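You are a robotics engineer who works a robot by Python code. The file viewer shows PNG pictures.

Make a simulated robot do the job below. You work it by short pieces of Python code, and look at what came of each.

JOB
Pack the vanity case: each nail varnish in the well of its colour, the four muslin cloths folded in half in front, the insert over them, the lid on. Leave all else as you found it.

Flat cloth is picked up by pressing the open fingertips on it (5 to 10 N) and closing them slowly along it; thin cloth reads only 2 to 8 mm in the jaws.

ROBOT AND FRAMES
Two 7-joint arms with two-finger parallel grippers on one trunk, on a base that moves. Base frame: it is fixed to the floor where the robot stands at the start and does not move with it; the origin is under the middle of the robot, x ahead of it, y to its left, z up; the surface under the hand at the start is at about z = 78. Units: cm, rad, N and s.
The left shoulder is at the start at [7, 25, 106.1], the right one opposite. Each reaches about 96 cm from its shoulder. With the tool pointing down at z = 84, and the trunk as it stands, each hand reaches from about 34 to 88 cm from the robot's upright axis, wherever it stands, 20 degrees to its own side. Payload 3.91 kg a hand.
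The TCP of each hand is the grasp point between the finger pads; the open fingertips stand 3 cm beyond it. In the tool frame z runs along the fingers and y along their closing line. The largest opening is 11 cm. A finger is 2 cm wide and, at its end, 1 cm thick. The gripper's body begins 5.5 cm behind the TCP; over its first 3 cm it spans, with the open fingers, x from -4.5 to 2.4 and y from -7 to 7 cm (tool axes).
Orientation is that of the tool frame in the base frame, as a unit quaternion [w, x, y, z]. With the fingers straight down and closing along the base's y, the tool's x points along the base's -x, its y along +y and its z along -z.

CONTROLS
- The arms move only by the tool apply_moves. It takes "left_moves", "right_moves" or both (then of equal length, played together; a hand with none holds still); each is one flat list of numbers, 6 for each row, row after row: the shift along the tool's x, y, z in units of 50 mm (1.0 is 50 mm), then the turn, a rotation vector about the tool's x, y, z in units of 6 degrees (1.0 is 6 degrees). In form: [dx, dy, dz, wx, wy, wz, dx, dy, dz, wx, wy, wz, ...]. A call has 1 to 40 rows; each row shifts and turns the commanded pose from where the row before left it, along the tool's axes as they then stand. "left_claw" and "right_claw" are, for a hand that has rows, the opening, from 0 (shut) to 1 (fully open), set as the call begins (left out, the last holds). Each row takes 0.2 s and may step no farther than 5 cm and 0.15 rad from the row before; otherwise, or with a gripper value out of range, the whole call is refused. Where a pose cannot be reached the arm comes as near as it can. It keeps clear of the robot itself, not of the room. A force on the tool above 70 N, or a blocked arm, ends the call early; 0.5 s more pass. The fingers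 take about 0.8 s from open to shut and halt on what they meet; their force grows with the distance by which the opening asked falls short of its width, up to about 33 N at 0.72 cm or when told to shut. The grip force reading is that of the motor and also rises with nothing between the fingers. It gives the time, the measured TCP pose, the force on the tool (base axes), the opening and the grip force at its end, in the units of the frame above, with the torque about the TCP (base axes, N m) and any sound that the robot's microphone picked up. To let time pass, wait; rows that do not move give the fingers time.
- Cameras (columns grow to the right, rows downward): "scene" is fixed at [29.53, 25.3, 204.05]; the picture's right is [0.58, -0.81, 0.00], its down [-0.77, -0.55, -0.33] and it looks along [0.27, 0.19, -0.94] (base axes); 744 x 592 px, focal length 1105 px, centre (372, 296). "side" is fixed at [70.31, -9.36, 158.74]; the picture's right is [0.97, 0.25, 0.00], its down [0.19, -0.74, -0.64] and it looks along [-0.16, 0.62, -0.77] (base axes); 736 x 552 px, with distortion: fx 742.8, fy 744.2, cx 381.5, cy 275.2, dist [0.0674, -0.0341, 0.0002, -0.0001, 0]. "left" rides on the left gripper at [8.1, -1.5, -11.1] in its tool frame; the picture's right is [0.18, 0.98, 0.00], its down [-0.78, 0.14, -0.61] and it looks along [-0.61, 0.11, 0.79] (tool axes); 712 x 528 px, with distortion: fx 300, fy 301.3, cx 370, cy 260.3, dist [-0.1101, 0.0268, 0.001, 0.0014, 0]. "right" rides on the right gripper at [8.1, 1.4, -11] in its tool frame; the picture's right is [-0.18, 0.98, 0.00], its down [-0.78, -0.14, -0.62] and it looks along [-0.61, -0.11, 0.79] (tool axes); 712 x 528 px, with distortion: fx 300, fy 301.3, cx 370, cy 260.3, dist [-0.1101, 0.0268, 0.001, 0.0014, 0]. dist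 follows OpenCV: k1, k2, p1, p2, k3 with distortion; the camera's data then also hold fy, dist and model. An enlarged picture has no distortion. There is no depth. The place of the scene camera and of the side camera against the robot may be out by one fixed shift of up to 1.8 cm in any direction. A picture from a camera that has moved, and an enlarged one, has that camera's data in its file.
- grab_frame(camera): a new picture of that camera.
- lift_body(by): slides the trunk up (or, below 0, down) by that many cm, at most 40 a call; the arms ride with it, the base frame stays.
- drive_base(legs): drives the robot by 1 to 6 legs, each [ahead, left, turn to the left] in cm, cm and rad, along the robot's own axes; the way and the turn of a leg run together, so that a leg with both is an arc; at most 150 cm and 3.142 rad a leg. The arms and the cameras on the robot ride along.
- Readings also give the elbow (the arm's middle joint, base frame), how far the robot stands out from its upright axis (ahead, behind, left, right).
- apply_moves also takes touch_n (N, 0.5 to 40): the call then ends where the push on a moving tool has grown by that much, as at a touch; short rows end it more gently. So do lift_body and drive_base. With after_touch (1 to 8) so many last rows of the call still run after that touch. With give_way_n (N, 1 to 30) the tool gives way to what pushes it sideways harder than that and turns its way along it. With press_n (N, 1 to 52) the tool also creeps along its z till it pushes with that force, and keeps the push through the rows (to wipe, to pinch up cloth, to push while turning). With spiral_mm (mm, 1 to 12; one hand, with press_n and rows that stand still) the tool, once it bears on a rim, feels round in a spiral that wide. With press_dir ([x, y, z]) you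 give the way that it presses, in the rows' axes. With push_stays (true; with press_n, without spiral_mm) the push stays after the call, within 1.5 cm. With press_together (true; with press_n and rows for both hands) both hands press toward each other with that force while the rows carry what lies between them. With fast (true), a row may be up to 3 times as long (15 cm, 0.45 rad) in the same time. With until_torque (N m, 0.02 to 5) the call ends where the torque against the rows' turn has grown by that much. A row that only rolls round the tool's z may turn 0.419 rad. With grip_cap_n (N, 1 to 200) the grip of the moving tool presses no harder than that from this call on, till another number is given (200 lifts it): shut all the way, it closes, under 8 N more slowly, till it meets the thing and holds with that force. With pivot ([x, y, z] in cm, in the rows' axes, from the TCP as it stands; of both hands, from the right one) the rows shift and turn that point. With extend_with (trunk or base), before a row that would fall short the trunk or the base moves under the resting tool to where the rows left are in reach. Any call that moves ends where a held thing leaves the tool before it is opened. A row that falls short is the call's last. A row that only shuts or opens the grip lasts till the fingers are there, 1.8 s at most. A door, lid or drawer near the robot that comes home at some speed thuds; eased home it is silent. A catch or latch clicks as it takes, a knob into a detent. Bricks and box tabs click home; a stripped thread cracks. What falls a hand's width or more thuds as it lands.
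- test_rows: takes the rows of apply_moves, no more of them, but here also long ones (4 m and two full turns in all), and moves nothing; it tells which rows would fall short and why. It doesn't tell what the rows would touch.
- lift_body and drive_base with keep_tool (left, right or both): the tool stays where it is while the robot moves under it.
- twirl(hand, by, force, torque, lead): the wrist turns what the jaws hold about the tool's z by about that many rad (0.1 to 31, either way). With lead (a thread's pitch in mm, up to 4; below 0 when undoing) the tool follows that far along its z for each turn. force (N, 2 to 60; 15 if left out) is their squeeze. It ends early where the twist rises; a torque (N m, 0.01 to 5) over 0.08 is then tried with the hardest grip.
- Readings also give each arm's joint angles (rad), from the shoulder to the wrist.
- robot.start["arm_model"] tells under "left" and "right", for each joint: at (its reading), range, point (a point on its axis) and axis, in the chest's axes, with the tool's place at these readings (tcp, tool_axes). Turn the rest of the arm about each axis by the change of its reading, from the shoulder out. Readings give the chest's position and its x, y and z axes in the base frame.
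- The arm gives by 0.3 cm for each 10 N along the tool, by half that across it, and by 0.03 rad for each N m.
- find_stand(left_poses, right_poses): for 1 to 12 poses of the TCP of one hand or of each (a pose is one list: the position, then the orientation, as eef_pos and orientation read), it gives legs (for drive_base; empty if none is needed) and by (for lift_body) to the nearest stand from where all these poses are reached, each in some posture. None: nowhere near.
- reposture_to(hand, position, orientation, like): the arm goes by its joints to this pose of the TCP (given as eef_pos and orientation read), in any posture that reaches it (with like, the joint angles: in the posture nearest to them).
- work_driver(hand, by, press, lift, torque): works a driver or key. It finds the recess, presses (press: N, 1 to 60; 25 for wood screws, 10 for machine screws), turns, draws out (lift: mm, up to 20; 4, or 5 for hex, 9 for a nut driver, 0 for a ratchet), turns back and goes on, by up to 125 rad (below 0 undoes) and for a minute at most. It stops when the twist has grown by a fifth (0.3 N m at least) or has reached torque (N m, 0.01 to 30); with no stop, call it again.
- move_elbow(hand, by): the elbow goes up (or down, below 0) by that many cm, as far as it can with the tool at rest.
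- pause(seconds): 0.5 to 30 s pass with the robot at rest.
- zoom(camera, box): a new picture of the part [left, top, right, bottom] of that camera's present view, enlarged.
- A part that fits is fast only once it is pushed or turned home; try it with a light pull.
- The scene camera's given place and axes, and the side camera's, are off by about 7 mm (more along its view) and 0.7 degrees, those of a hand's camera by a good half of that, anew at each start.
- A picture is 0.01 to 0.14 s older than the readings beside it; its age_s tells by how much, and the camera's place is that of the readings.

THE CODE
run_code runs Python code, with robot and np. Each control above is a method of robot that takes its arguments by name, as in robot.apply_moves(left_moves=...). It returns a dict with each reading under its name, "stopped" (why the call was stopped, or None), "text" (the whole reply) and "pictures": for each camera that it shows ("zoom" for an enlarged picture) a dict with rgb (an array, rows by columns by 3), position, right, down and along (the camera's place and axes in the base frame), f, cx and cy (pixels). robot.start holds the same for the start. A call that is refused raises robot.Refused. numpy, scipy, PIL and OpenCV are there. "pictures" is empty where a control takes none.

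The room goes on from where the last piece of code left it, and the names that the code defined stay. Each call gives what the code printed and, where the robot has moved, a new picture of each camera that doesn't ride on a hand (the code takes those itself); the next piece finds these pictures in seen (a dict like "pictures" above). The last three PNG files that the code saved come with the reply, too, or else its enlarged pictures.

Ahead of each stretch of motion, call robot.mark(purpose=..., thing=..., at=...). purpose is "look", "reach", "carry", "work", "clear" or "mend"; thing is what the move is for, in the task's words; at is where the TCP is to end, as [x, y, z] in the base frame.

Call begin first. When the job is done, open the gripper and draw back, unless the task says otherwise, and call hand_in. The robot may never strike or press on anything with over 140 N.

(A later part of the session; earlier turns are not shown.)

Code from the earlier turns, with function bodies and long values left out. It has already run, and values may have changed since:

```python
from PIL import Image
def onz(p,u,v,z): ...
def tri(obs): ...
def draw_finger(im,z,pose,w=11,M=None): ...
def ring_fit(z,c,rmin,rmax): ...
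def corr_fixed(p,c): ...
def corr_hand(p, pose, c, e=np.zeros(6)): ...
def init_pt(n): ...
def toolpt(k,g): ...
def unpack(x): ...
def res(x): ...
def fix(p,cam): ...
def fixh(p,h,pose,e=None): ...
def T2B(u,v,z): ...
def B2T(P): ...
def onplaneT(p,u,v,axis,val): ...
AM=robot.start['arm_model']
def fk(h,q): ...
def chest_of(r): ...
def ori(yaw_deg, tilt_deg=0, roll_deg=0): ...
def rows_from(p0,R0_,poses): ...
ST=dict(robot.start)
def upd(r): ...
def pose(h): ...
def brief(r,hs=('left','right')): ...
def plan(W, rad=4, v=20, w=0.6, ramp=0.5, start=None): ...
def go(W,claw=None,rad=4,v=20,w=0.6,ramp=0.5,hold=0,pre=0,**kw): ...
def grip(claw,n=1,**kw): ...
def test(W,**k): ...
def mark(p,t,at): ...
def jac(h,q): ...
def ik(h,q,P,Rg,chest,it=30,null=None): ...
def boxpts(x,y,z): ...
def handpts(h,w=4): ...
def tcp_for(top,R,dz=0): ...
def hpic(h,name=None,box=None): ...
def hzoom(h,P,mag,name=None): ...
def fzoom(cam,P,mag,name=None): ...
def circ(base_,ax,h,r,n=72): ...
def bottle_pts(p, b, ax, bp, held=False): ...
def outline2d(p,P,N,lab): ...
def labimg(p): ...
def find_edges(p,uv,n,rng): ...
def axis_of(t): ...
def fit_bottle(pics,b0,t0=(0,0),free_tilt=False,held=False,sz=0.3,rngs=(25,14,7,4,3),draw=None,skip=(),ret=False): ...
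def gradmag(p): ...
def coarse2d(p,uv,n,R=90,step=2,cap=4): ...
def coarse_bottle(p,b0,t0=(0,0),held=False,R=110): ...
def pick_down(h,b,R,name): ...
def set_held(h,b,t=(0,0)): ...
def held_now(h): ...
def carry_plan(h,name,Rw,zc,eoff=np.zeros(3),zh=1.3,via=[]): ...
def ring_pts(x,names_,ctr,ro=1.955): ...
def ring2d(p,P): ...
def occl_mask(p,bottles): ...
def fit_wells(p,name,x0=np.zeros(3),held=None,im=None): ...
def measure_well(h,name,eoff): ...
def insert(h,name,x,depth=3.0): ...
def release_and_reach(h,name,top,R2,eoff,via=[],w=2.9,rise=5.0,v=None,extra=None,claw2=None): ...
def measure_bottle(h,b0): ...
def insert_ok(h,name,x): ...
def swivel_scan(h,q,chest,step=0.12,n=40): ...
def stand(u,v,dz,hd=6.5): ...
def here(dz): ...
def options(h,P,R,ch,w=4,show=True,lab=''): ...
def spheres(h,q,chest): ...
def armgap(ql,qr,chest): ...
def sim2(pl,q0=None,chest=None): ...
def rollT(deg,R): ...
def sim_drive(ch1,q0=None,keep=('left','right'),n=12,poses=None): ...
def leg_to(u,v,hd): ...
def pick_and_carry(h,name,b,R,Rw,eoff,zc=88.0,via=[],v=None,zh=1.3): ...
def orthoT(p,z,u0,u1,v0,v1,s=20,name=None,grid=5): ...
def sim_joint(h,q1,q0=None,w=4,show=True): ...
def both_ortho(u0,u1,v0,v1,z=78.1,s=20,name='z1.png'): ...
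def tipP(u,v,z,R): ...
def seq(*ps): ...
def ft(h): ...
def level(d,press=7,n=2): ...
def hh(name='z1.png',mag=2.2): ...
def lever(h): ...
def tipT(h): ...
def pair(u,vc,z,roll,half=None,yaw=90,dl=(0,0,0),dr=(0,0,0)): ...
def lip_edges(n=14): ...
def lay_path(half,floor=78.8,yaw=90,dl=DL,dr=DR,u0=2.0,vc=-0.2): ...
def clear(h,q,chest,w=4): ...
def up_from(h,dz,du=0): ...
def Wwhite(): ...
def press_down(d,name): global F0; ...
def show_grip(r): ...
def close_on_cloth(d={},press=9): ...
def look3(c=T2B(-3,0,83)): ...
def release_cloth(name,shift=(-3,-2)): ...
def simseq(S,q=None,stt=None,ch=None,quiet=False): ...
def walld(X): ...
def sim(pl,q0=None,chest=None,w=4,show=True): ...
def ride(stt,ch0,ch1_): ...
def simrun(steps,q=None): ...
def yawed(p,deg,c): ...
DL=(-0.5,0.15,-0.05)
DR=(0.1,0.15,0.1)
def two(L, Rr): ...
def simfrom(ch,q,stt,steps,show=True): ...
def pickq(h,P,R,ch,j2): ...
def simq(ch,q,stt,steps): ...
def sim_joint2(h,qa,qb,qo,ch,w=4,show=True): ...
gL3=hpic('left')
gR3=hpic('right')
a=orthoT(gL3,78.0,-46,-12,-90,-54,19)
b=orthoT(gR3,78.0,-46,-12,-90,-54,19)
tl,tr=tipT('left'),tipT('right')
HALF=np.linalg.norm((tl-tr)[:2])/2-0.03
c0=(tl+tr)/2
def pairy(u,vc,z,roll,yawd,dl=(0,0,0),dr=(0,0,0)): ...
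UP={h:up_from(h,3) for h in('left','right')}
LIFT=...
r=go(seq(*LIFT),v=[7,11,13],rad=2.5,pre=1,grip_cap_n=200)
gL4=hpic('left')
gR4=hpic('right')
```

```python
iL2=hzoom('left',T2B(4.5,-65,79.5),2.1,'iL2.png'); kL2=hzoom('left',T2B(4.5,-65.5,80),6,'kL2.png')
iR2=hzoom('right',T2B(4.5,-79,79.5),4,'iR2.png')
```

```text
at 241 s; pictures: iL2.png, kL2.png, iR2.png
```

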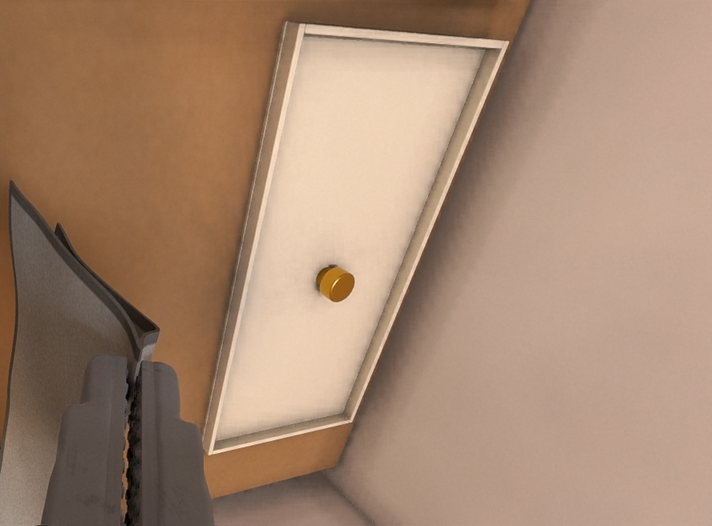

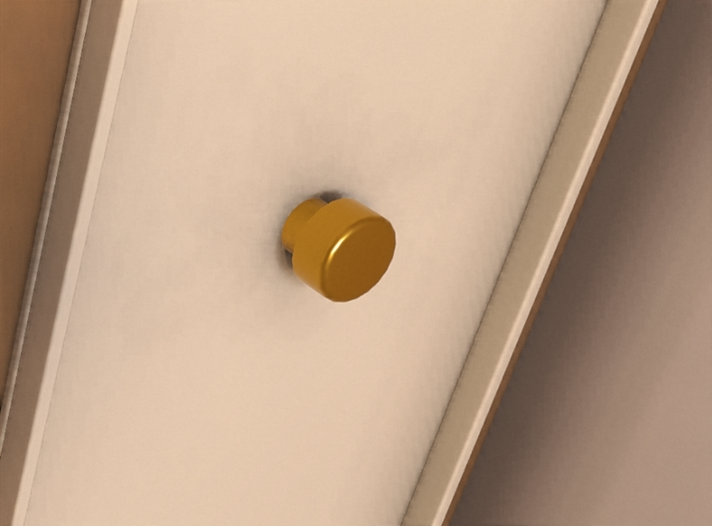

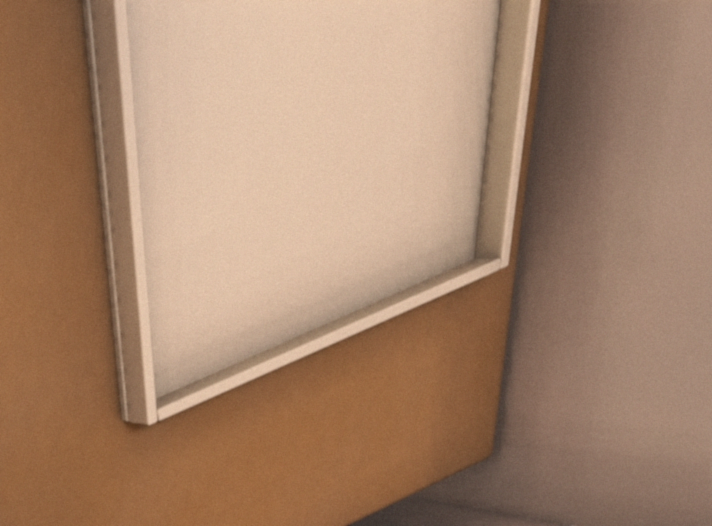

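```python
mark('carry','grey muslin cloth',T2B(-20,2,100))
r=upd(robot.drive_base(legs=[leg_to(-70.7,-20,22)])); brief(r)
print(B2T(np.r_[ST['robot x, y, heading'][:2],0]),np.degrees(ST['robot x, y, heading'][2]))
VC=1.2
A=[pair(-7,-2,98,20,HALF,-90,DL,DR),pair(2.3,VC,97.8,15,HALF,-90,DL,DR),pair(2.3,VC,94,15,HALF,-90,DL,DR)]
A[0]=yawed(A[0],10,(-7,-2))
simrun([('lay',A)]); pl=test(seq(*A),v=12)
print('sep along path',[round(float(np.linalg.norm((a[0]+3*a[1][:,2])-(b[0]+3*b[1][:,2]))),2) for a,b in zip(pl['left'],pl['right'])])
```

```text
stopped: None t 243.8
  left T [-19.45   2.5   99.67] F [0.9, -0.8, 0.0] w 0.24 g 11.2 elbowT [-56.3  12.  100.3] q [0.36, 0.077, -0.618, 1.862, -0.063, -1.845, -0.705]
  right T [ -8.72 -14.48  99.82] F [-0.8, 0.8, -0.6] w 0.24 g 11.3 elbowT [-41.9 -38.2 100.3] q [0.358, 0.026, -0.321, 1.777, 0.119, -1.695, 1.649]
[-70.407 -19.891   0.   ] 22.230762451075943
lay
l e0.000 arm 5.8 wrist 12.1 hand 7.1 low 93.7 elb [-41.  15. 112.] J2min 0.05 J3 0.61 J4 0.94..1.84 J6 1.83 J7 1.44
r e0.000 arm 13.1 wrist 12.6 hand 8.0 low 93.6 elb [-34. -28. 108.] J2min -0.18 J3 0.32 J4 1.14..1.76 J6 1.76 J7 2.11
arm gap min 3.6 end 3.9
13 rows: every row is in reach
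sep along path [20.04, 19.9, 19.77, 19.75, 19.83, 19.92, 19.97, 19.96, 19.97, 19.99, 20.03, 20.03, 20.03]
at 244 s; pictures: scene, side
```

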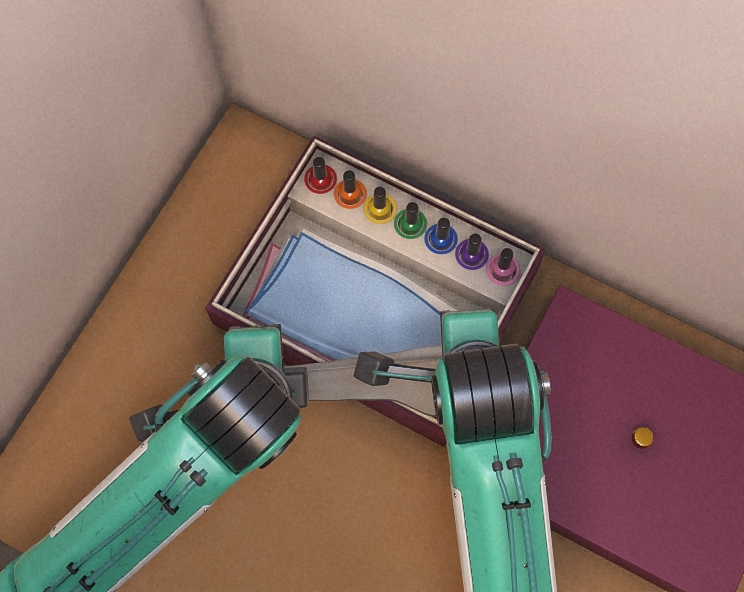

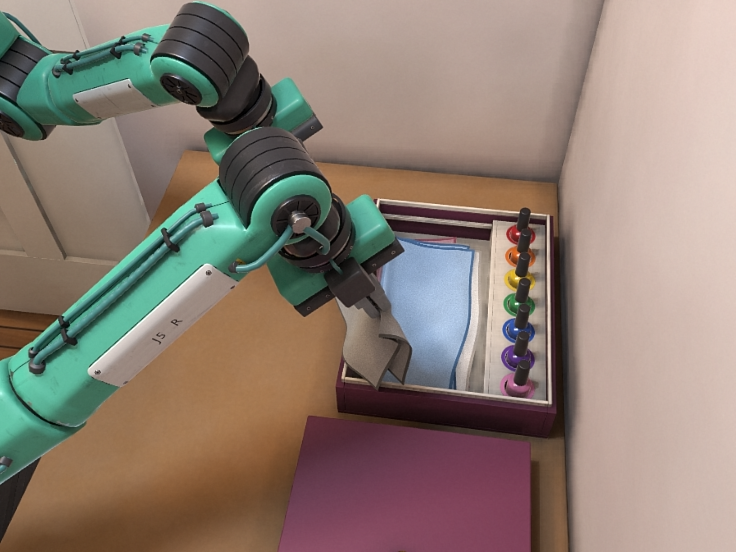

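```python
mark('carry','grey muslin cloth',A[-1]['left'][0])
r=go(seq(*A),v=[12,10,6],rad=[4,2]); brief(r)
a=hpic('left'); b=hpic('right'); Image.fromarray(np.hstack([a['rgb'],b['rgb']])).save('z1.png')
s1=fzoom('side',T2B(0,0,86),2.4,'z2.png'); s2=fzoom('scene',T2B(0,0,84),2.4,'z3.png')
```

```text
stopped: None t 248.7
  left T [ 0.98 11.3  96.95] F [0.5, -0.1, -0.2] w 0.24 g 11.0 elbowT [-41.1  15.7 111.9] q [0.85, 0.058, -0.555, 0.981, 0.405, -1.454, -1.422]
  right T [ 1.6  -8.62 96.94] F [-0.2, 0.0, -0.9] w 0.24 g 11.0 elbowT [-34.5 -27.9 107.4] q [0.665, -0.182, -0.216, 1.166, -0.14, -1.623, 2.101]
at 249 s; pictures: scene, side, z1.png, z2.png, z3.png
```

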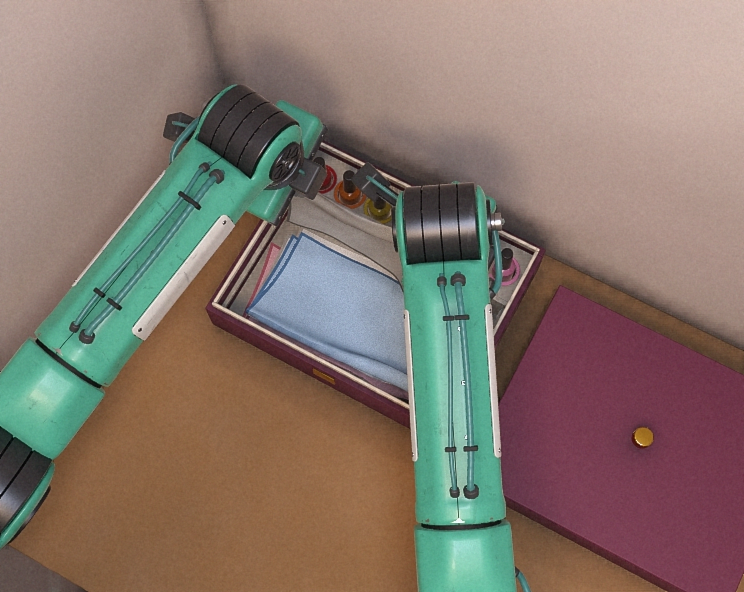

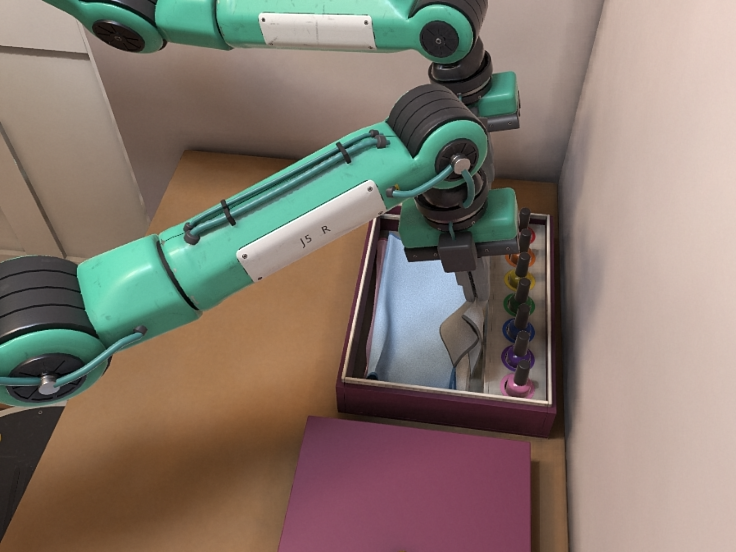

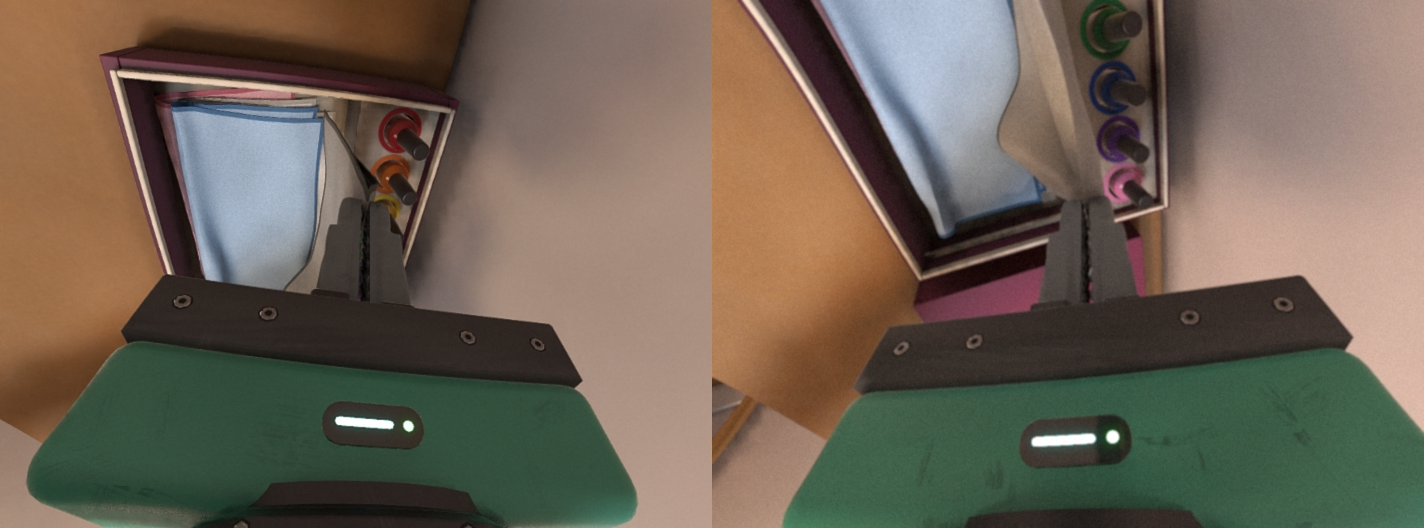

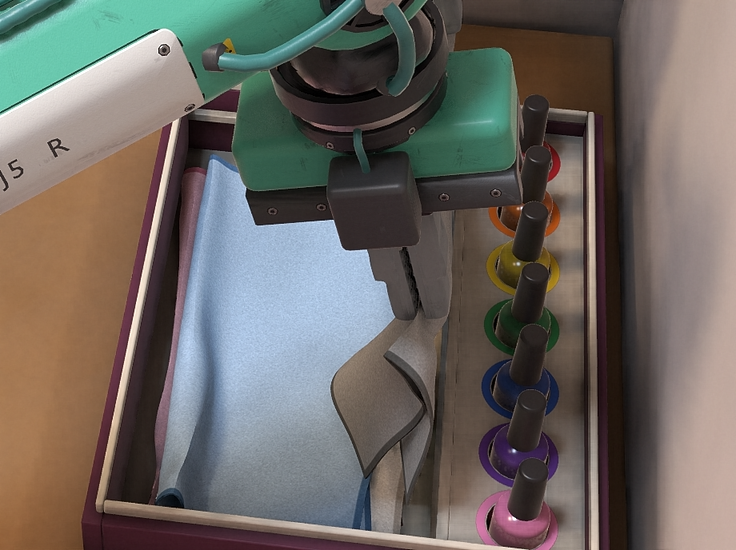

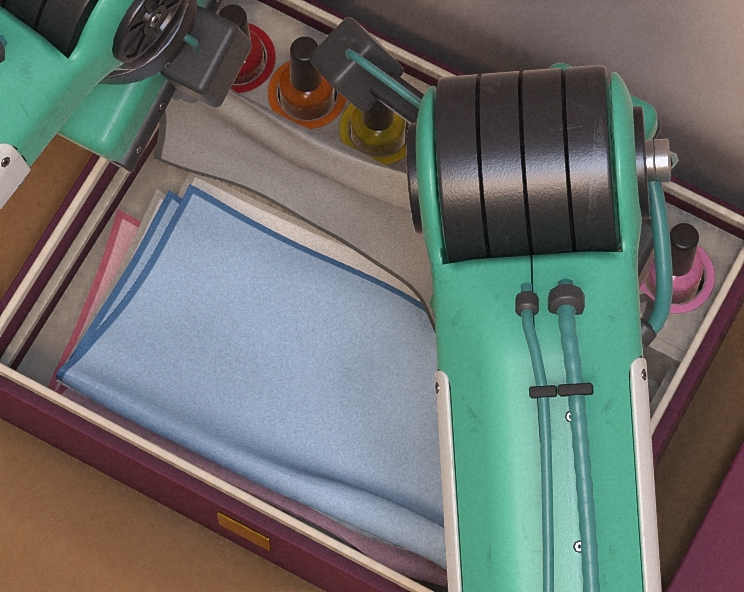

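```python
for nm,obs in [('left corner',[(a,318,113),(s2,155,157)]),('bulge',[(s1,332,380),(b,288,143)]),('right corner',[(s1,365,477),(b,335,190)])]:
    X,e=tri(obs); print(nm,B2T(X).round(2),e)
for z in (82,83,84): print(z,B2T(onz(s1,365,477,z)).round(1),B2T(onz(s1,332,380,z)).round(1),B2T(onz(s1,400,535,z)).round(1))
zb=hzoom('right',T2B(1,-10,85),3.5,'z1.png'); za=hzoom('left',T2B(1,11,85),3.5,'z2.png'); s3=fzoom('side',T2B(1,-11,86),5,'z3.png')
```

```text
left corner [ 1.21 13.38 82.39] [0.63, 0.63]
bulge [-1.32 -6.04 84.74] [0.03, 0.03]
right corner [  0.97 -10.94  83.78] [0.21, 0.21]
82 [ 0.8 -9.8 82. ] [-1.4 -4.  82. ] [  2.7 -12.9  82. ]
83 [  0.8 -10.4  83. ] [-1.4 -4.8 83. ] [  2.7 -13.5  83. ]
84 [  0.7 -11.1  84. ] [-1.4 -5.5 84. ] [  2.6 -14.1  84. ]
at 249 s; pictures: z1.png, z2.png, z3.png
```

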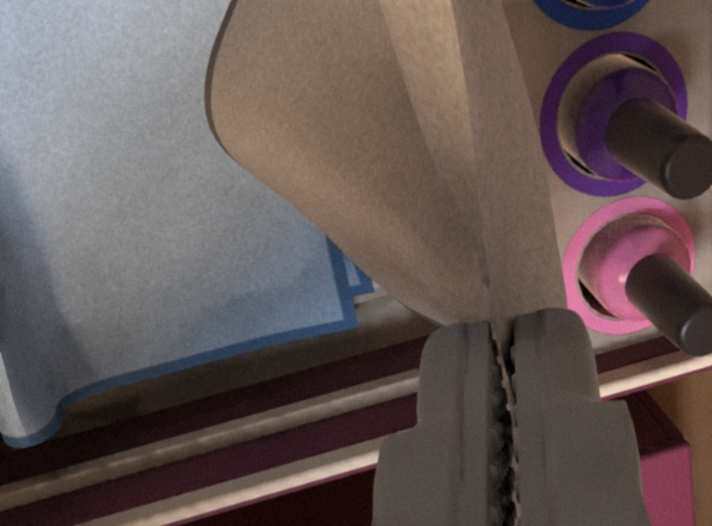

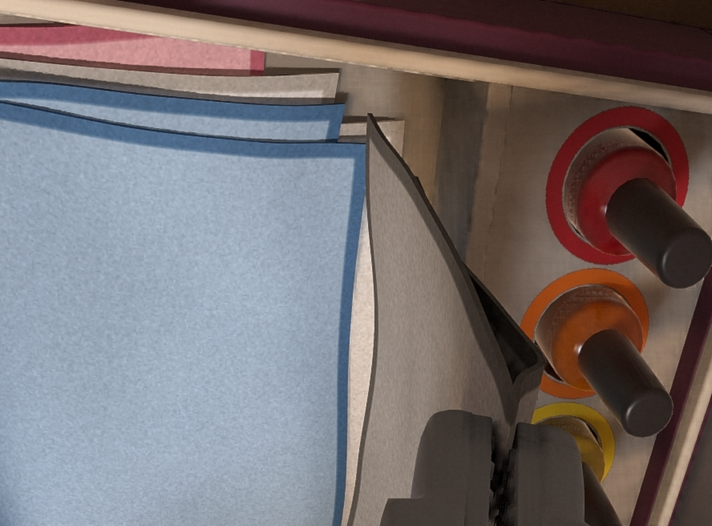

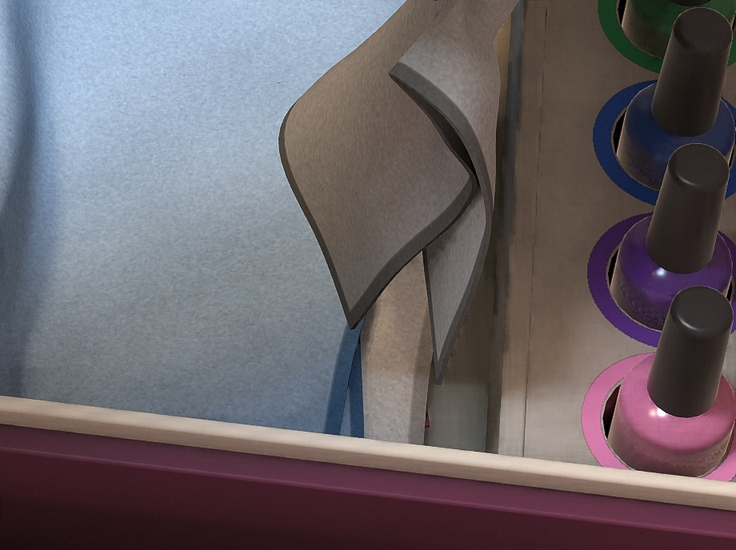

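```python
VC=0.95
Lp=[pair(4.7,VC,92.3,14,HALF,-90,DL,DR),pair(4.3,VC,90.9,14,HALF,-90,DL,DR),pair(1.2,VC,89.5,15,HALF,-90,DL,DR),pair(-3.2,VC,85.8,17,HALF,-90,DL,DR),pair(-7.5,VC,82.9,16,HALF,-90,DL,DR)]
simrun([('lay2',Lp)]); pl=test(seq(*Lp),v=5,rad=1.5)
```

```text
lay2
l e0.000 arm 5.2 wrist 11.6 hand 6.6 low 97.4 elb [-51.  17. 104.] J2min 0.01 J3 0.58 J4 0.78..1.21 J6 1.43 J7 1.47
r e0.000 arm 10.9 wrist 10.4 hand 6.0 low 94.4 elb [-44. -30. 101.] J2min -0.18 J3 0.30 J4 1.03..1.30 J6 1.60 J7 2.18
arm gap min 3.8 end 3.9
22 rows: every row is in reach
at 249 s; pictures: scene, side
```

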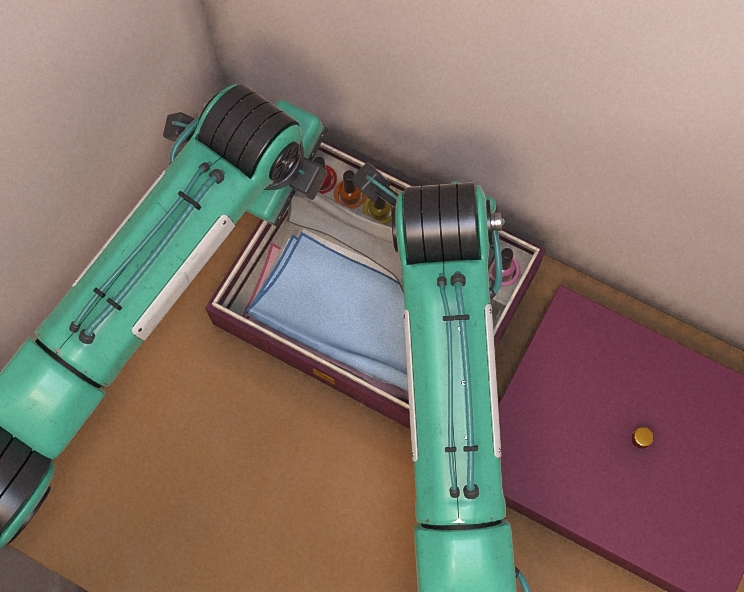

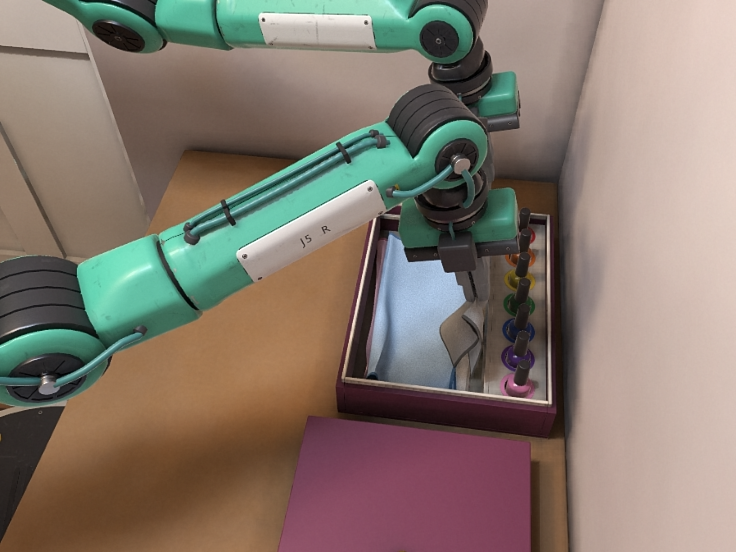

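```python
Lp=[pair(u,VC,z,t,HALF,-90,DL,DR) for u,z,t in [(2.7,92.1,14.5),(4.9,91.6,14),(3.4,90.4,14.5),(0.8,89.2,15),(-3.2,85.8,17),(-7.5,82.9,16)]]
mark('carry','grey muslin cloth',Lp[-1]['left'][0])
r=go(seq(*Lp),v=[4,4,4,5,5,5],rad=[0.8,0.6,1.2,2,2]); brief(r)
a=hpic('left'); b=hpic('right'); Image.fromarray(np.hstack([a['rgb'],b['rgb']])).save('z1.png')
s1=fzoom('side',T2B(-3,0,83),2.4,'z2.png'); s2=fzoom('scene',T2B(-2,0,82),2.4,'z3.png')
```

```text
stopped: None t 254.1
  left T [-8.82 11.09 85.72] F [0.6, -0.1, 0.1] w 0.24 g 10.4 elbowT [-50.9  17.  104.1] q [0.546, 0.157, -0.564, 1.222, 0.347, -1.353, -1.388]
  right T [-8.13 -8.93 85.94] F [0.1, 0.2, -0.3] w 0.24 g 11.1 elbowT [-42.9 -31.9 101.1] q [0.386, -0.134, -0.368, 1.307, -0.161, -1.487, 2.229]
at 254 s; pictures: scene, side, z1.png, z2.png, z3.png
```

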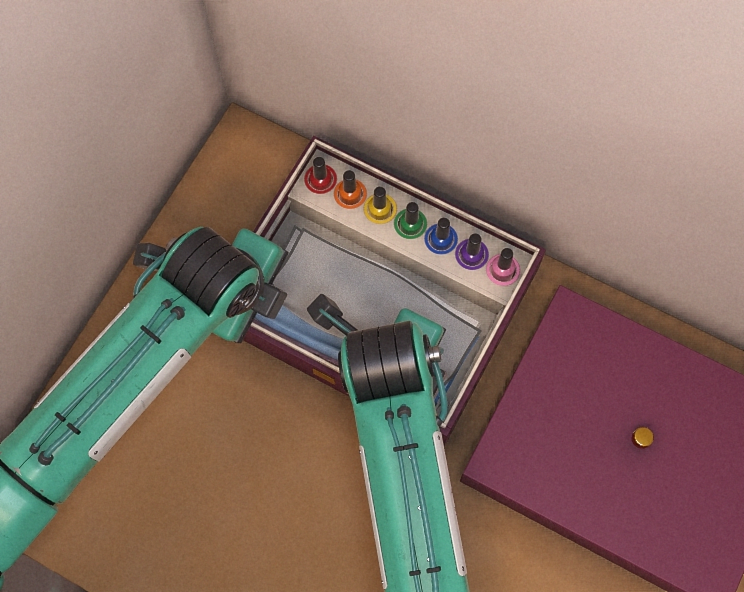

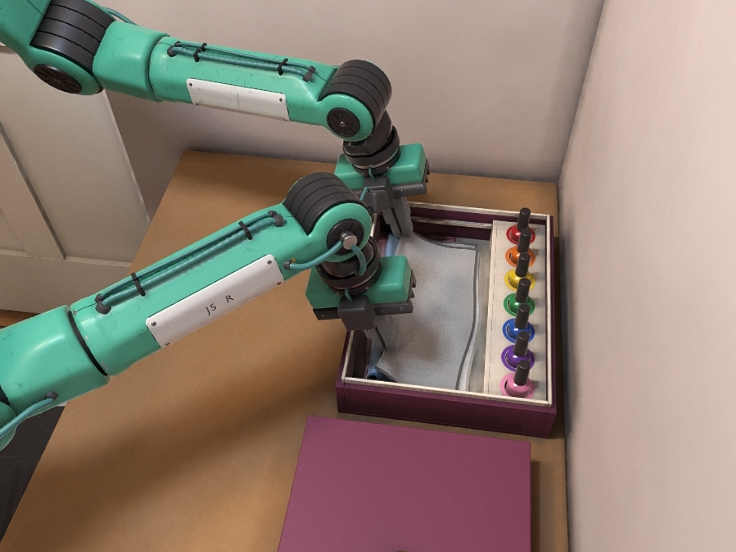

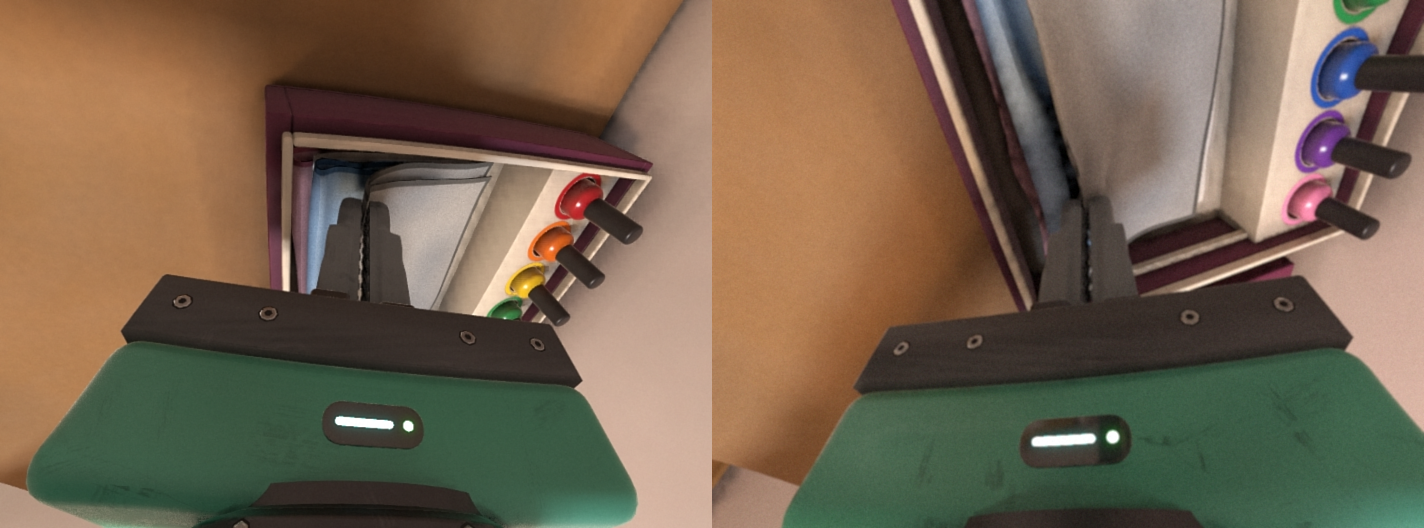

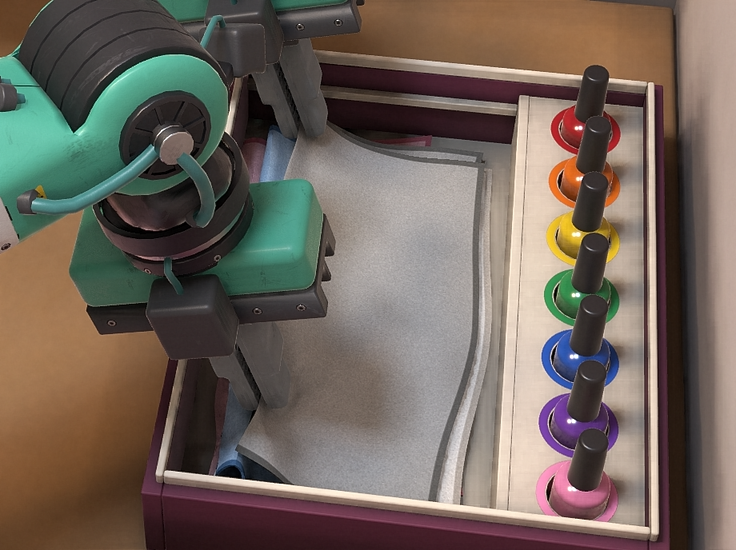

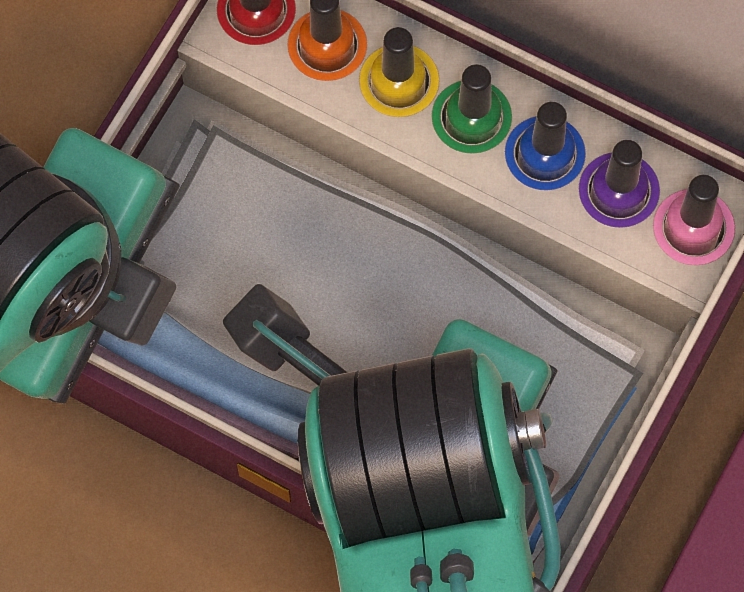

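```python
print([k for k in ST]); 
for k in ST:
    if 'stand' in k or 'out' in k: print(k,ST[k])
print(AM['right']['range'])
def knobpose(u,v,zc,tilt,yaw=0,d=1.8):
    R=ori(yaw,tilt); return (T2B(u,v,zc)-d*R[:,2],R)   # knob head centre d cm beyond the TCP
for dz in (31,20,12):
  for tilt in (10,20):
    ch=stand(-70.7,-16,dz,6.5); print('dz',dz,'tilt',tilt)
    for nm,(u,v,z) in dict(ins=(4.4,-66.2,79.9),bay=(-3.55,0,84.1),bayhi=(-3.55,0,89),lid=(-2.4,-34.3,84),lidhi=(0,0,95.5),lidon=(0,0,90)).items():
        options('right',*knobpose(u,v,z,tilt),ch,lab='   '+nm)
```

```text
['stopped', 'text', 't', 'left_eef_pos', 'left_orientation', 'left_contact_force', 'left_wrist_torque', 'left_gripper_width', 'left_gripper_force', 'left_joint angles', 'left_elbow', 'right_eef_pos', 'right_orientation', 'right_contact_force', 'right_wrist_torque', 'right_gripper_width', 'right_gripper_force', 'right_joint angles', 'right_elbow', 'trunk travel left (down, up)', 'robot x, y, heading', 'stands out', 'chest position', 'chest axes', 'pictures', 'arm_model', "left joints allow a turn about the tool's z of", 'left_mean force', 'right_mean force', 'stopped in row 11 (left hand)', 'stopped in row 9 (left hand)', "right joints allow a turn about the tool's z of", 'left hand out of reach, approached as far as the arm can', 'stopped in row 11 (right hand)', 'stopped in row 9 (right hand)', 'stopped in row 1 (right hand)', 'the left forearm leant on something, up to 46 N', 'stops so far', 'stopped in row 1 (left hand)', 'the left forearm leant on something, up to 5 N']
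stands out [72.0, 29.0, 38.0, 32.0]
left joints allow a turn about the tool's z of [1.92, -1.92]
right joints allow a turn about the tool's z of [0.0, -6.283]
left hand out of reach, approached as far as the arm can row 1
[[-1.15192, 2.96706], [-0.40143, 2.56563], [-2.56563, 2.56563], [0.03491, 2.51327], [-2.86234, 2.86234], [-2.00713, 2.00713], [-3.00197, 3.00197]]
dz 31 tilt 10
   ins right NONE 0
   bay right NONE 0
   bayhi right J4 0.52 J3 -2.09..-0.99 J2 -0.36..-0.37 elb [-29. -25. 125.] [-33. -25. 117.] hand 14.6
   lid right J4 1.15 J3 -2.52..0.36 J2 0.23..-0.33 elb [-25. -49. 133.] [-43. -29. 106.] hand 13.4
   lidhi right J4 0.43 J3 -1.74..-1.34 J2 -0.37..-0.37 elb [-29. -25. 126.] [-30. -25. 124.] hand 11.0
   lidon right NONE 0
dz 31 tilt 20
   ins right J4 0.42 J3 -2.47..2.45 J2 0.47..0.21 elb [-31. -58. 122.] [-29. -51. 121.] hand 8.1
   bay right J4 0.55 J3 -2.18..-0.95 J2 -0.37..-0.37 elb [-30. -25. 122.] [-36. -25. 113.] hand 16.0
   bayhi right J4 0.74 J3 -2.31..-0.75 J2 -0.35..-0.37 elb [-28. -26. 128.] [-38. -25. 112.] hand 16.0
   lid right J4 1.27 J3 -2.48..0.35 J2 0.29..-0.36 elb [-26. -51. 132.] [-46. -28. 104.] hand 14.9
   lidhi right J4 0.71 J3 -2.32..-0.77 J2 -0.36..-0.37 elb [-27. -26. 132.] [-34. -25. 116.] hand 12.5
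   lidon right J4 0.52 J3 -2.12..-1.00 J2 -0.37..-0.37 elb [-29. -25. 125.] [-33. -25. 117.] hand 12.5
dz 20 tilt 10
   ins right J4 0.67 J3 -2.51..2.49 J2 0.55..0.16 elb [-30. -61. 121.] [-25. -49. 120.] hand 6.6
   bay right J4 0.72 J3 -2.37..-0.76 J2 -0.37..-0.37 elb [-27. -25. 122.] [-34. -25. 105.] hand 14.6
   bayhi right J4 0.83 J3 -2.36..-0.71 J2 -0.35..-0.37 elb [-27. -26. 127.] [-34. -25. 105.] hand 14.6
   lid right J4 1.37 J3 -2.49..0.30 J2 0.31..-0.36 elb [-26. -52. 130.] [-41. -28.  96.] hand 13.4
   lidhi right J4 0.69 J3 -2.29..-0.78 J2 -0.35..-0.37 elb [-27. -26. 128.] [-30. -25. 111.] hand 11.0
   lidon right J4 0.60 J3 -2.23..-0.87 J2 -0.36..-0.37 elb [-27. -25. 123.] [-31. -25. 110.] hand 11.0
dz 20 tilt 20
   ins right J4 0.88 J3 -2.47..2.52 J2 0.65..0.12 elb [-32. -65. 122.] [-25. -47. 123.] hand 8.1
   bay right J4 0.90 J3 -2.45..-0.69 J2 -0.37..-0.37 elb [-27. -25. 125.] [-37. -25. 101.] hand 16.0
   bayhi right J4 0.99 J3 -2.46..-0.68 J2 -0.37..-0.37 elb [-27. -26. 130.] [-37. -25. 101.] hand 16.0
   lid right J4 1.49 J3 -2.45..0.20 J2 0.37..-0.32 elb [-26. -54. 130.] [-45. -29.  93.] hand 14.9
   lidhi right J4 0.90 J3 -2.41..-0.69 J2 -0.36..-0.37 elb [-27. -26. 132.] [-33. -25. 107.] hand 12.5
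   lidon right J4 0.82 J3 -2.39..-0.71 J2 -0.36..-0.37 elb [-27. -26. 127.] [-34. -25. 105.] hand 12.5
dz 12 tilt 10
   ins right J4 0.86 J3 -2.49..2.48 J2 0.64..0.12 elb [-31. -64. 119.] [-24. -47. 120.] hand 6.6
   bay right J4 0.87 J3 -2.41..-0.70 J2 -0.36..-0.37 elb [-27. -26. 122.] [-33. -25.  98.] hand 14.6
   bayhi right J4 0.92 J3 -2.44..-0.69 J2 -0.37..-0.37 elb [-28. -26. 126.] [-32. -25. 100.] hand 14.6
   lid right J4 1.46 J3 -2.50..0.27 J2 0.33..-0.36 elb [-27. -53. 128.] [-39. -27.  90.] hand 13.4
   lidhi right J4 0.75 J3 -2.32..-0.75 J2 -0.35..-0.37 elb [-28. -26. 126.] [-29. -25. 107.] hand 11.0
   lidon right J4 0.72 J3 -2.35..-0.77 J2 -0.36..-0.37 elb [-27. -26. 123.] [-30. -25. 104.] hand 11.0
dz 12 tilt 20
   ins right J4 1.04 J3 -2.44..2.51 J2 0.74..0.09 elb [-34. -67. 120.] [-24. -46. 122.] hand 8.1
   bay right J4 1.03 J3 -2.42..-0.68 J2 -0.35..-0.37 elb [-27. -26. 124.] [-36. -25.  94.] hand 16.0
   bayhi right J4 1.08 J3 -2.45..-0.68 J2 -0.37..-0.37 elb [-29. -26. 128.] [-35. -25.  96.] hand 16.0
   lid right J4 1.59 J3 -2.46..0.17 J2 0.40..-0.32 elb [-28. -55. 128.] [-42. -29.  87.] hand 14.9
   lidhi right J4 0.95 J3 -2.43..-0.69 J2 -0.36..-0.37 elb [-29. -26. 130.] [-31. -25. 102.] hand 12.5
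   lidon right J4 0.92 J3 -2.39..-0.69 J2 -0.35..-0.37 elb [-28. -26. 126.] [-32. -25. 100.] hand 12.5
at 254 s; pictures: none, as the robot has not moved
```

```python
def sim1(h,ch,q,start,ways,show=True,lab=''):
    pl=plan({h:ways},start={h:start}); Q=[];m={};em=0
    for P,R in pl[h]:
        q,e=ik(h,q,P,R,ch); em=max(em,e); c=clear(h,q,ch); Q.append(q)
        for k_ in('arm','wrist','hand','low'): m[k_]=min(m.get(k_,1e9),c[k_])
    Q=np.array(Q); A=np.abs(Q).max(0)
    if show: print('  ',lab,'e%.3f'%em,' '.join('%s %.1f'%(k_,x) for k_,x in m.items()),'elb',c['elbow'].round(0),'J2 %.2f..%.2f J3 %.2f J4 %.2f..%.2f J6 %.2f J7 %.2f'%(Q[:,1].min(),Q[:,1].max(),A[2],Q[:,3].min(),A[3],A[5],A[6]))
    return q
ch0=chest_of(ST)
R90=rollT(18,ori(-90)); rel=(tipP(-7.5,-11,90.5,R90),R90)
qr=sim1('right',ch0,np.array(ST['right_joint angles']),pose('right'),[up_from('right',6),rel],lab='release')
for st in [(-70.4,-19.9,31.1,22.2),(-70.4,-19.9,22,22.2),(-70.4,-19.9,31.1,29),(-70.4,-19.9,22,29),(-70.4,-16,26,29)]:
  for tilt in (18,):
    print(st,tilt); ch=stand(*st); s0=ride({'right':rel},ch0,ch)['right']; print('   start',B2T(s0[0]).round(0))
    K=lambda u,v,z:knobpose(u,v,z,tilt)
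    q=sim1('right',ch,qr,s0,[knobpose(-6,-35,93,tilt,-45),K(3,-64,88),K(4.4,-66.2,79.9)],lab='to insert')
    q=sim1('right',ch,q,K(4.4,-66.2,79.9),[K(4.2,-66.2,89),K(-3.5,-25,90),K(-3.5,0,88.5),K(-3.55,0,84.1)],lab='to bay')
    q=sim1('right',ch,q,K(-3.55,0,84.1),[K(-3.5,0,91),K(-2.4,-34,90),K(-2.4,-34.3,84)],lab='to lid')
    q=sim1('right',ch,q,K(-2.4,-34.3,84),[K(-2.4,-34,95.5),K(0,0,95.5),K(0,0,90)],lab='lid on')
```

```text
release e0.000 arm 23.3 wrist 22.6 hand 17.9 low 94.2 elb [-42. -33. 101.] J2 -0.14..-0.11 J3 0.37 J4 1.31..1.51 J6 1.66 J7 2.23
(-70.4, -19.9, 31.1, 22.2) 18
   start [ -8. -11.  94.]
   to insert e0.000 arm 11.8 wrist 12.0 hand 7.8 low 94.0 elb [-37. -65. 110.] J2 -0.10..0.83 J3 0.37 J4 0.92..1.69 J6 1.84 J7 2.17
   to bay e0.000 arm 11.9 wrist 12.0 hand 7.8 low 96.0 elb [-33. -29. 108.] J2 -0.13..0.85 J3 0.75 J4 0.86..1.59 J6 1.55 J7 0.96
   to lid e0.000 arm 18.6 wrist 17.9 hand 14.6 low 97.6 elb [-39. -56. 104.] J2 -0.12..0.52 J3 0.75 J4 0.89..1.60 J6 1.56 J7 0.96
   lid on e0.000 arm 16.2 wrist 15.3 hand 12.2 low 97.7 elb [-30. -28. 111.] J2 -0.12..0.54 J3 0.74 J4 0.87..1.68 J6 1.65 J7 0.92
(-70.4, -19.9, 22, 22.2) 18
   start [ -8. -11.  85.]
   to insert e0.000 arm 9.1 wrist 11.8 hand 7.8 low 85.1 elb [-38. -70. 106.] J2 -0.10..1.03 J3 0.52 J4 1.17..1.82 J6 1.98 J7 2.16
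   to bay e0.000 arm 9.2 wrist 11.8 hand 7.8 low 92.9 elb [-29. -32. 102.] J2 -0.02..1.03 J3 0.90 J4 1.09..1.73 J6 1.70 J7 1.05
   to lid e0.000 arm 18.6 wrist 17.8 hand 14.6 low 93.2 elb [-35. -60. 100.] J2 -0.02..0.66 J3 0.89 J4 1.11..1.74 J6 1.72 J7 1.05
   lid on e0.000 arm 16.2 wrist 15.2 hand 12.2 low 93.4 elb [-26. -31. 105.] J2 -0.03..0.68 J3 0.87 J4 1.05..1.79 J6 1.79 J7 1.01
(-70.4, -19.9, 31.1, 29) 18
   start [-10.  -4.  94.]
   to insert e0.000 arm 11.8 wrist 12.0 hand 7.8 low 93.4 elb [-37. -66. 111.] J2 -0.10..0.92 J3 0.36 J4 1.00..1.79 J6 1.86 J7 2.17
   to bay e0.000 arm 11.9 wrist 12.0 hand 7.8 low 96.0 elb [-32. -30. 106.] J2 0.01..0.95 J3 0.68 J4 1.03..1.68 J6 1.57 J7 0.99
   to lid e0.000 arm 18.6 wrist 17.9 hand 14.6 low 97.1 elb [-38. -57. 105.] J2 0.01..0.62 J3 0.68 J4 1.05..1.69 J6 1.60 J7 0.99
   lid on e0.000 arm 16.2 wrist 15.3 hand 12.2 low 98.2 elb [-29. -30. 109.] J2 0.03..0.65 J3 0.68 J4 1.05..1.77 J6 1.68 J7 0.95
(-70.4, -19.9, 22, 29) 18
   start [-10.  -4.  85.]
   to insert e0.000 arm 7.5 wrist 11.7 hand 7.8 low 84.7 elb [-38. -71. 109.] J2 -0.10..1.19 J3 0.46 J4 1.24..1.91 J6 1.98 J7 2.17
   to bay e0.000 arm 7.6 wrist 11.7 hand 7.8 low 92.6 elb [-27. -33. 100.] J2 0.12..1.20 J3 0.84 J4 1.24..1.83 J6 1.73 J7 1.10
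   to lid e0.000 arm 18.6 wrist 17.7 hand 14.6 low 93.0 elb [-33. -62. 101.] J2 0.12..0.80 J3 0.83 J4 1.25..1.83 J6 1.75 J7 1.10
   lid on e0.000 arm 16.2 wrist 15.2 hand 12.2 low 94.9 elb [-24. -32. 104.] J2 0.13..0.82 J3 0.82 J4 1.21..1.89 J6 1.81 J7 1.06
(-70.4, -16, 26, 29) 18
   start [-10.   0.  89.]
   to insert e0.000 arm 11.8 wrist 12.0 hand 7.8 low 88.4 elb [-38. -64. 107.] J2 -0.10..0.96 J3 0.36 J4 1.06..1.88 J6 1.95 J7 2.17
   to bay e0.000 arm 11.9 wrist 12.0 hand 7.8 low 92.5 elb [-31. -30. 100.] J2 0.10..0.98 J3 0.65 J4 1.08..1.79 J6 1.69 J7 0.96
   to lid e0.000 arm 18.6 wrist 17.9 hand 14.6 low 92.9 elb [-38. -56. 101.] J2 0.11..0.69 J3 0.65 J4 1.29..1.79 J6 1.72 J7 0.96
   lid on e0.000 arm 16.2 wrist 15.3 hand 12.2 low 94.6 elb [-28. -30. 103.] J2 0.12..0.72 J3 0.65 J4 1.26..1.86 J6 1.79 J7 0.94
at 254 s; pictures: none, as the robot has not moved
```

```python
TI=17
K=lambda u,v,z,yaw=0:knobpose(u,v,z,TI,yaw)
def LP(u,v,z,roll,yaw=-90): R=rollT(roll,ori(yaw)); return (tipP(u,v,z,R),R)
W={'left':[up_from('left',6.5),LP(-12,11,91,19),LP(-19,11,93,22,-88),LP(-24,11,94,25,-85)],
   'right':[up_from('right',6.5),LP(-7.5,-14,91,17,-85),knobpose(-5,-38,93,TI,-40),K(4.4,-66.7,86)]}
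pl=plan(W,rad=[2.5,5,10],v=[9,16,22,20]); sim(pl); sim2(pl); test(W,rad=[2.5,5,10],v=[9,16,22,20])
print('lowest hand pt',min((P+handpts('right',2)@R.T)[:,2].min() for P,R in pl['right'][6:]))
print([B2T(P).round(0).tolist() for P,R in pl['right']])
```

```text
l e0.000 arm 2.4 wrist 12.5 hand 7.4 low 93.8 elb [-66.  22. 101.] J2min 0.16 J3 0.56 J4 1.21..2.03 J6 1.58 J7 1.39
r e0.000 arm 11.5 wrist 11.6 hand 7.6 low 93.6 elb [-38. -67. 112.] J2min -0.14 J3 0.37 J4 1.08..1.69 J6 1.80 J7 2.23
arm gap min 3.9 end 36.4
22 rows: every row is in reach
lowest hand pt 84.5600625881216
[[-8.0, -9.0, 86.0], [-8.0, -9.0, 87.0], [-8.0, -9.0, 89.0], [-8.0, -9.0, 91.0], [-8.0, -10.0, 93.0], [-8.0, -13.0, 94.0], [-8.0, -17.0, 94.0], [-8.0, -20.0, 94.0], [-7.0, -24.0, 94.0], [-7.0, -27.0, 94.0], [-6.0, -30.0, 94.0], [-6.0, -34.0, 94.0], [-5.0, -38.0, 94.0], [-4.0, -42.0, 94.0], [-3.0, -46.0, 93.0], [-2.0, -49.0, 92.0], [-1.0, -53.0, 91.0], [1.0, -57.0, 90.0], [2.0, -60.0, 89.0], [3.0, -64.0, 88.0], [4.0, -66.0, 88.0], [4.0, -67.0, 88.0]]
at 254 s; pictures: scene, side
```

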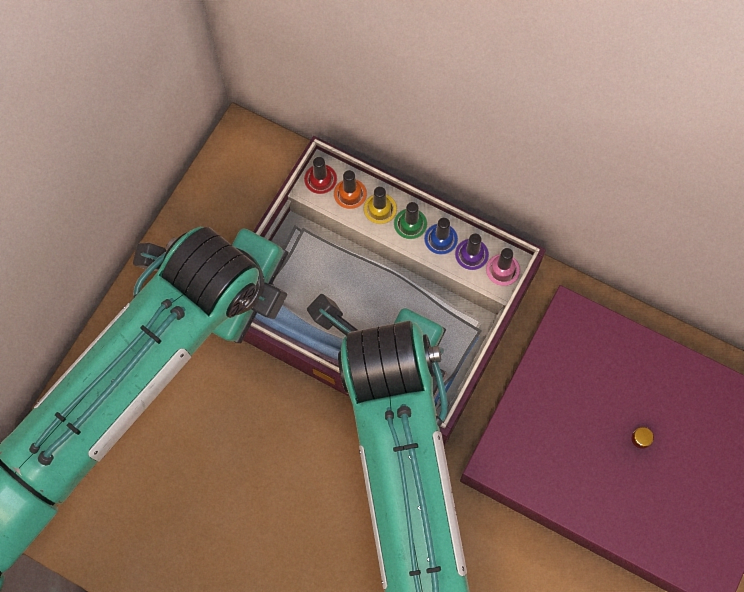

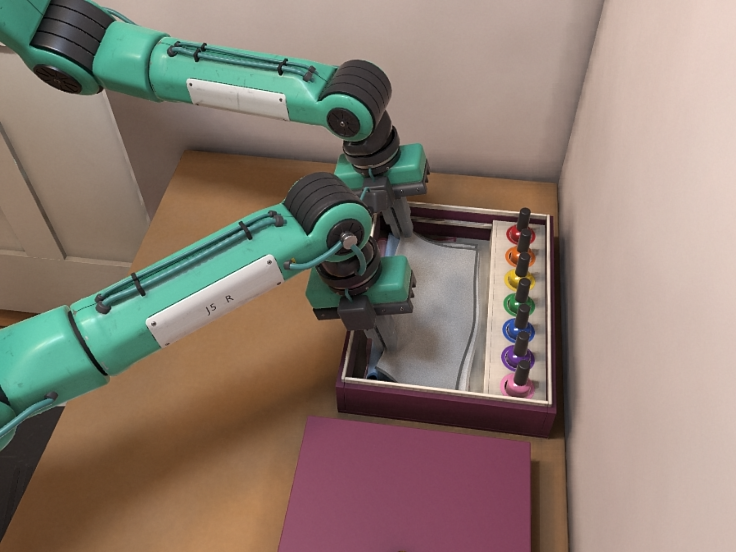

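```python
W={'left':[up_from('left',6.5),LP(-11.5,9.5,91,19)],'right':[up_from('right',6.5),LP(-7.5,-13,91,17,-87)]}
pl=plan(W,rad=2.5,v=[9,14]); sim(pl); sim2(pl)
mark('clear','grey muslin cloth',W['right'][-1][0])
r=go(W,claw={'left':1.8,'right':1.8},rad=2.5,v=[9,14],pre=4); brief(r)
a=hpic('left'); b=hpic('right'); Image.fromarray(np.hstack([a['rgb'],b['rgb']])).save('z1.png')
s1=fzoom('side',T2B(-3,0,83),2.4,'z2.png'); s2=fzoom('scene',T2B(-2,0,82),2.4,'z3.png')
```

```text
l e0.000 arm 4.0 wrist 12.5 hand 7.4 low 96.3 elb [-54.  19. 103.] J2min 0.16 J3 0.56 J4 1.21..1.55 J6 1.54 J7 1.39
r e0.000 arm 23.3 wrist 22.6 hand 17.9 low 93.9 elb [-42. -34. 101.] J2min -0.14 J3 0.37 J4 1.30..1.55 J6 1.69 J7 2.23
arm gap min 3.9 end 6.7
stopped: None t 257.1
  left T [-12.49   9.57  93.89] F [0.6, 0.0, -0.1] w 1.86 g 0.0 elbowT [-53.7  18.8 103.2] q [0.487, 0.22, -0.553, 1.56, 0.347, -1.548, -1.292]
  right T [ -8.37 -13.04  93.86] F [0.0, -0.3, 0.0] w 1.84 g 0.1 elbowT [-42.4 -34.2 100.7] q [0.375, -0.075, -0.342, 1.564, -0.112, -1.702, 2.122]
at 257 s; pictures: scene, side, z1.png, z2.png, z3.png
```

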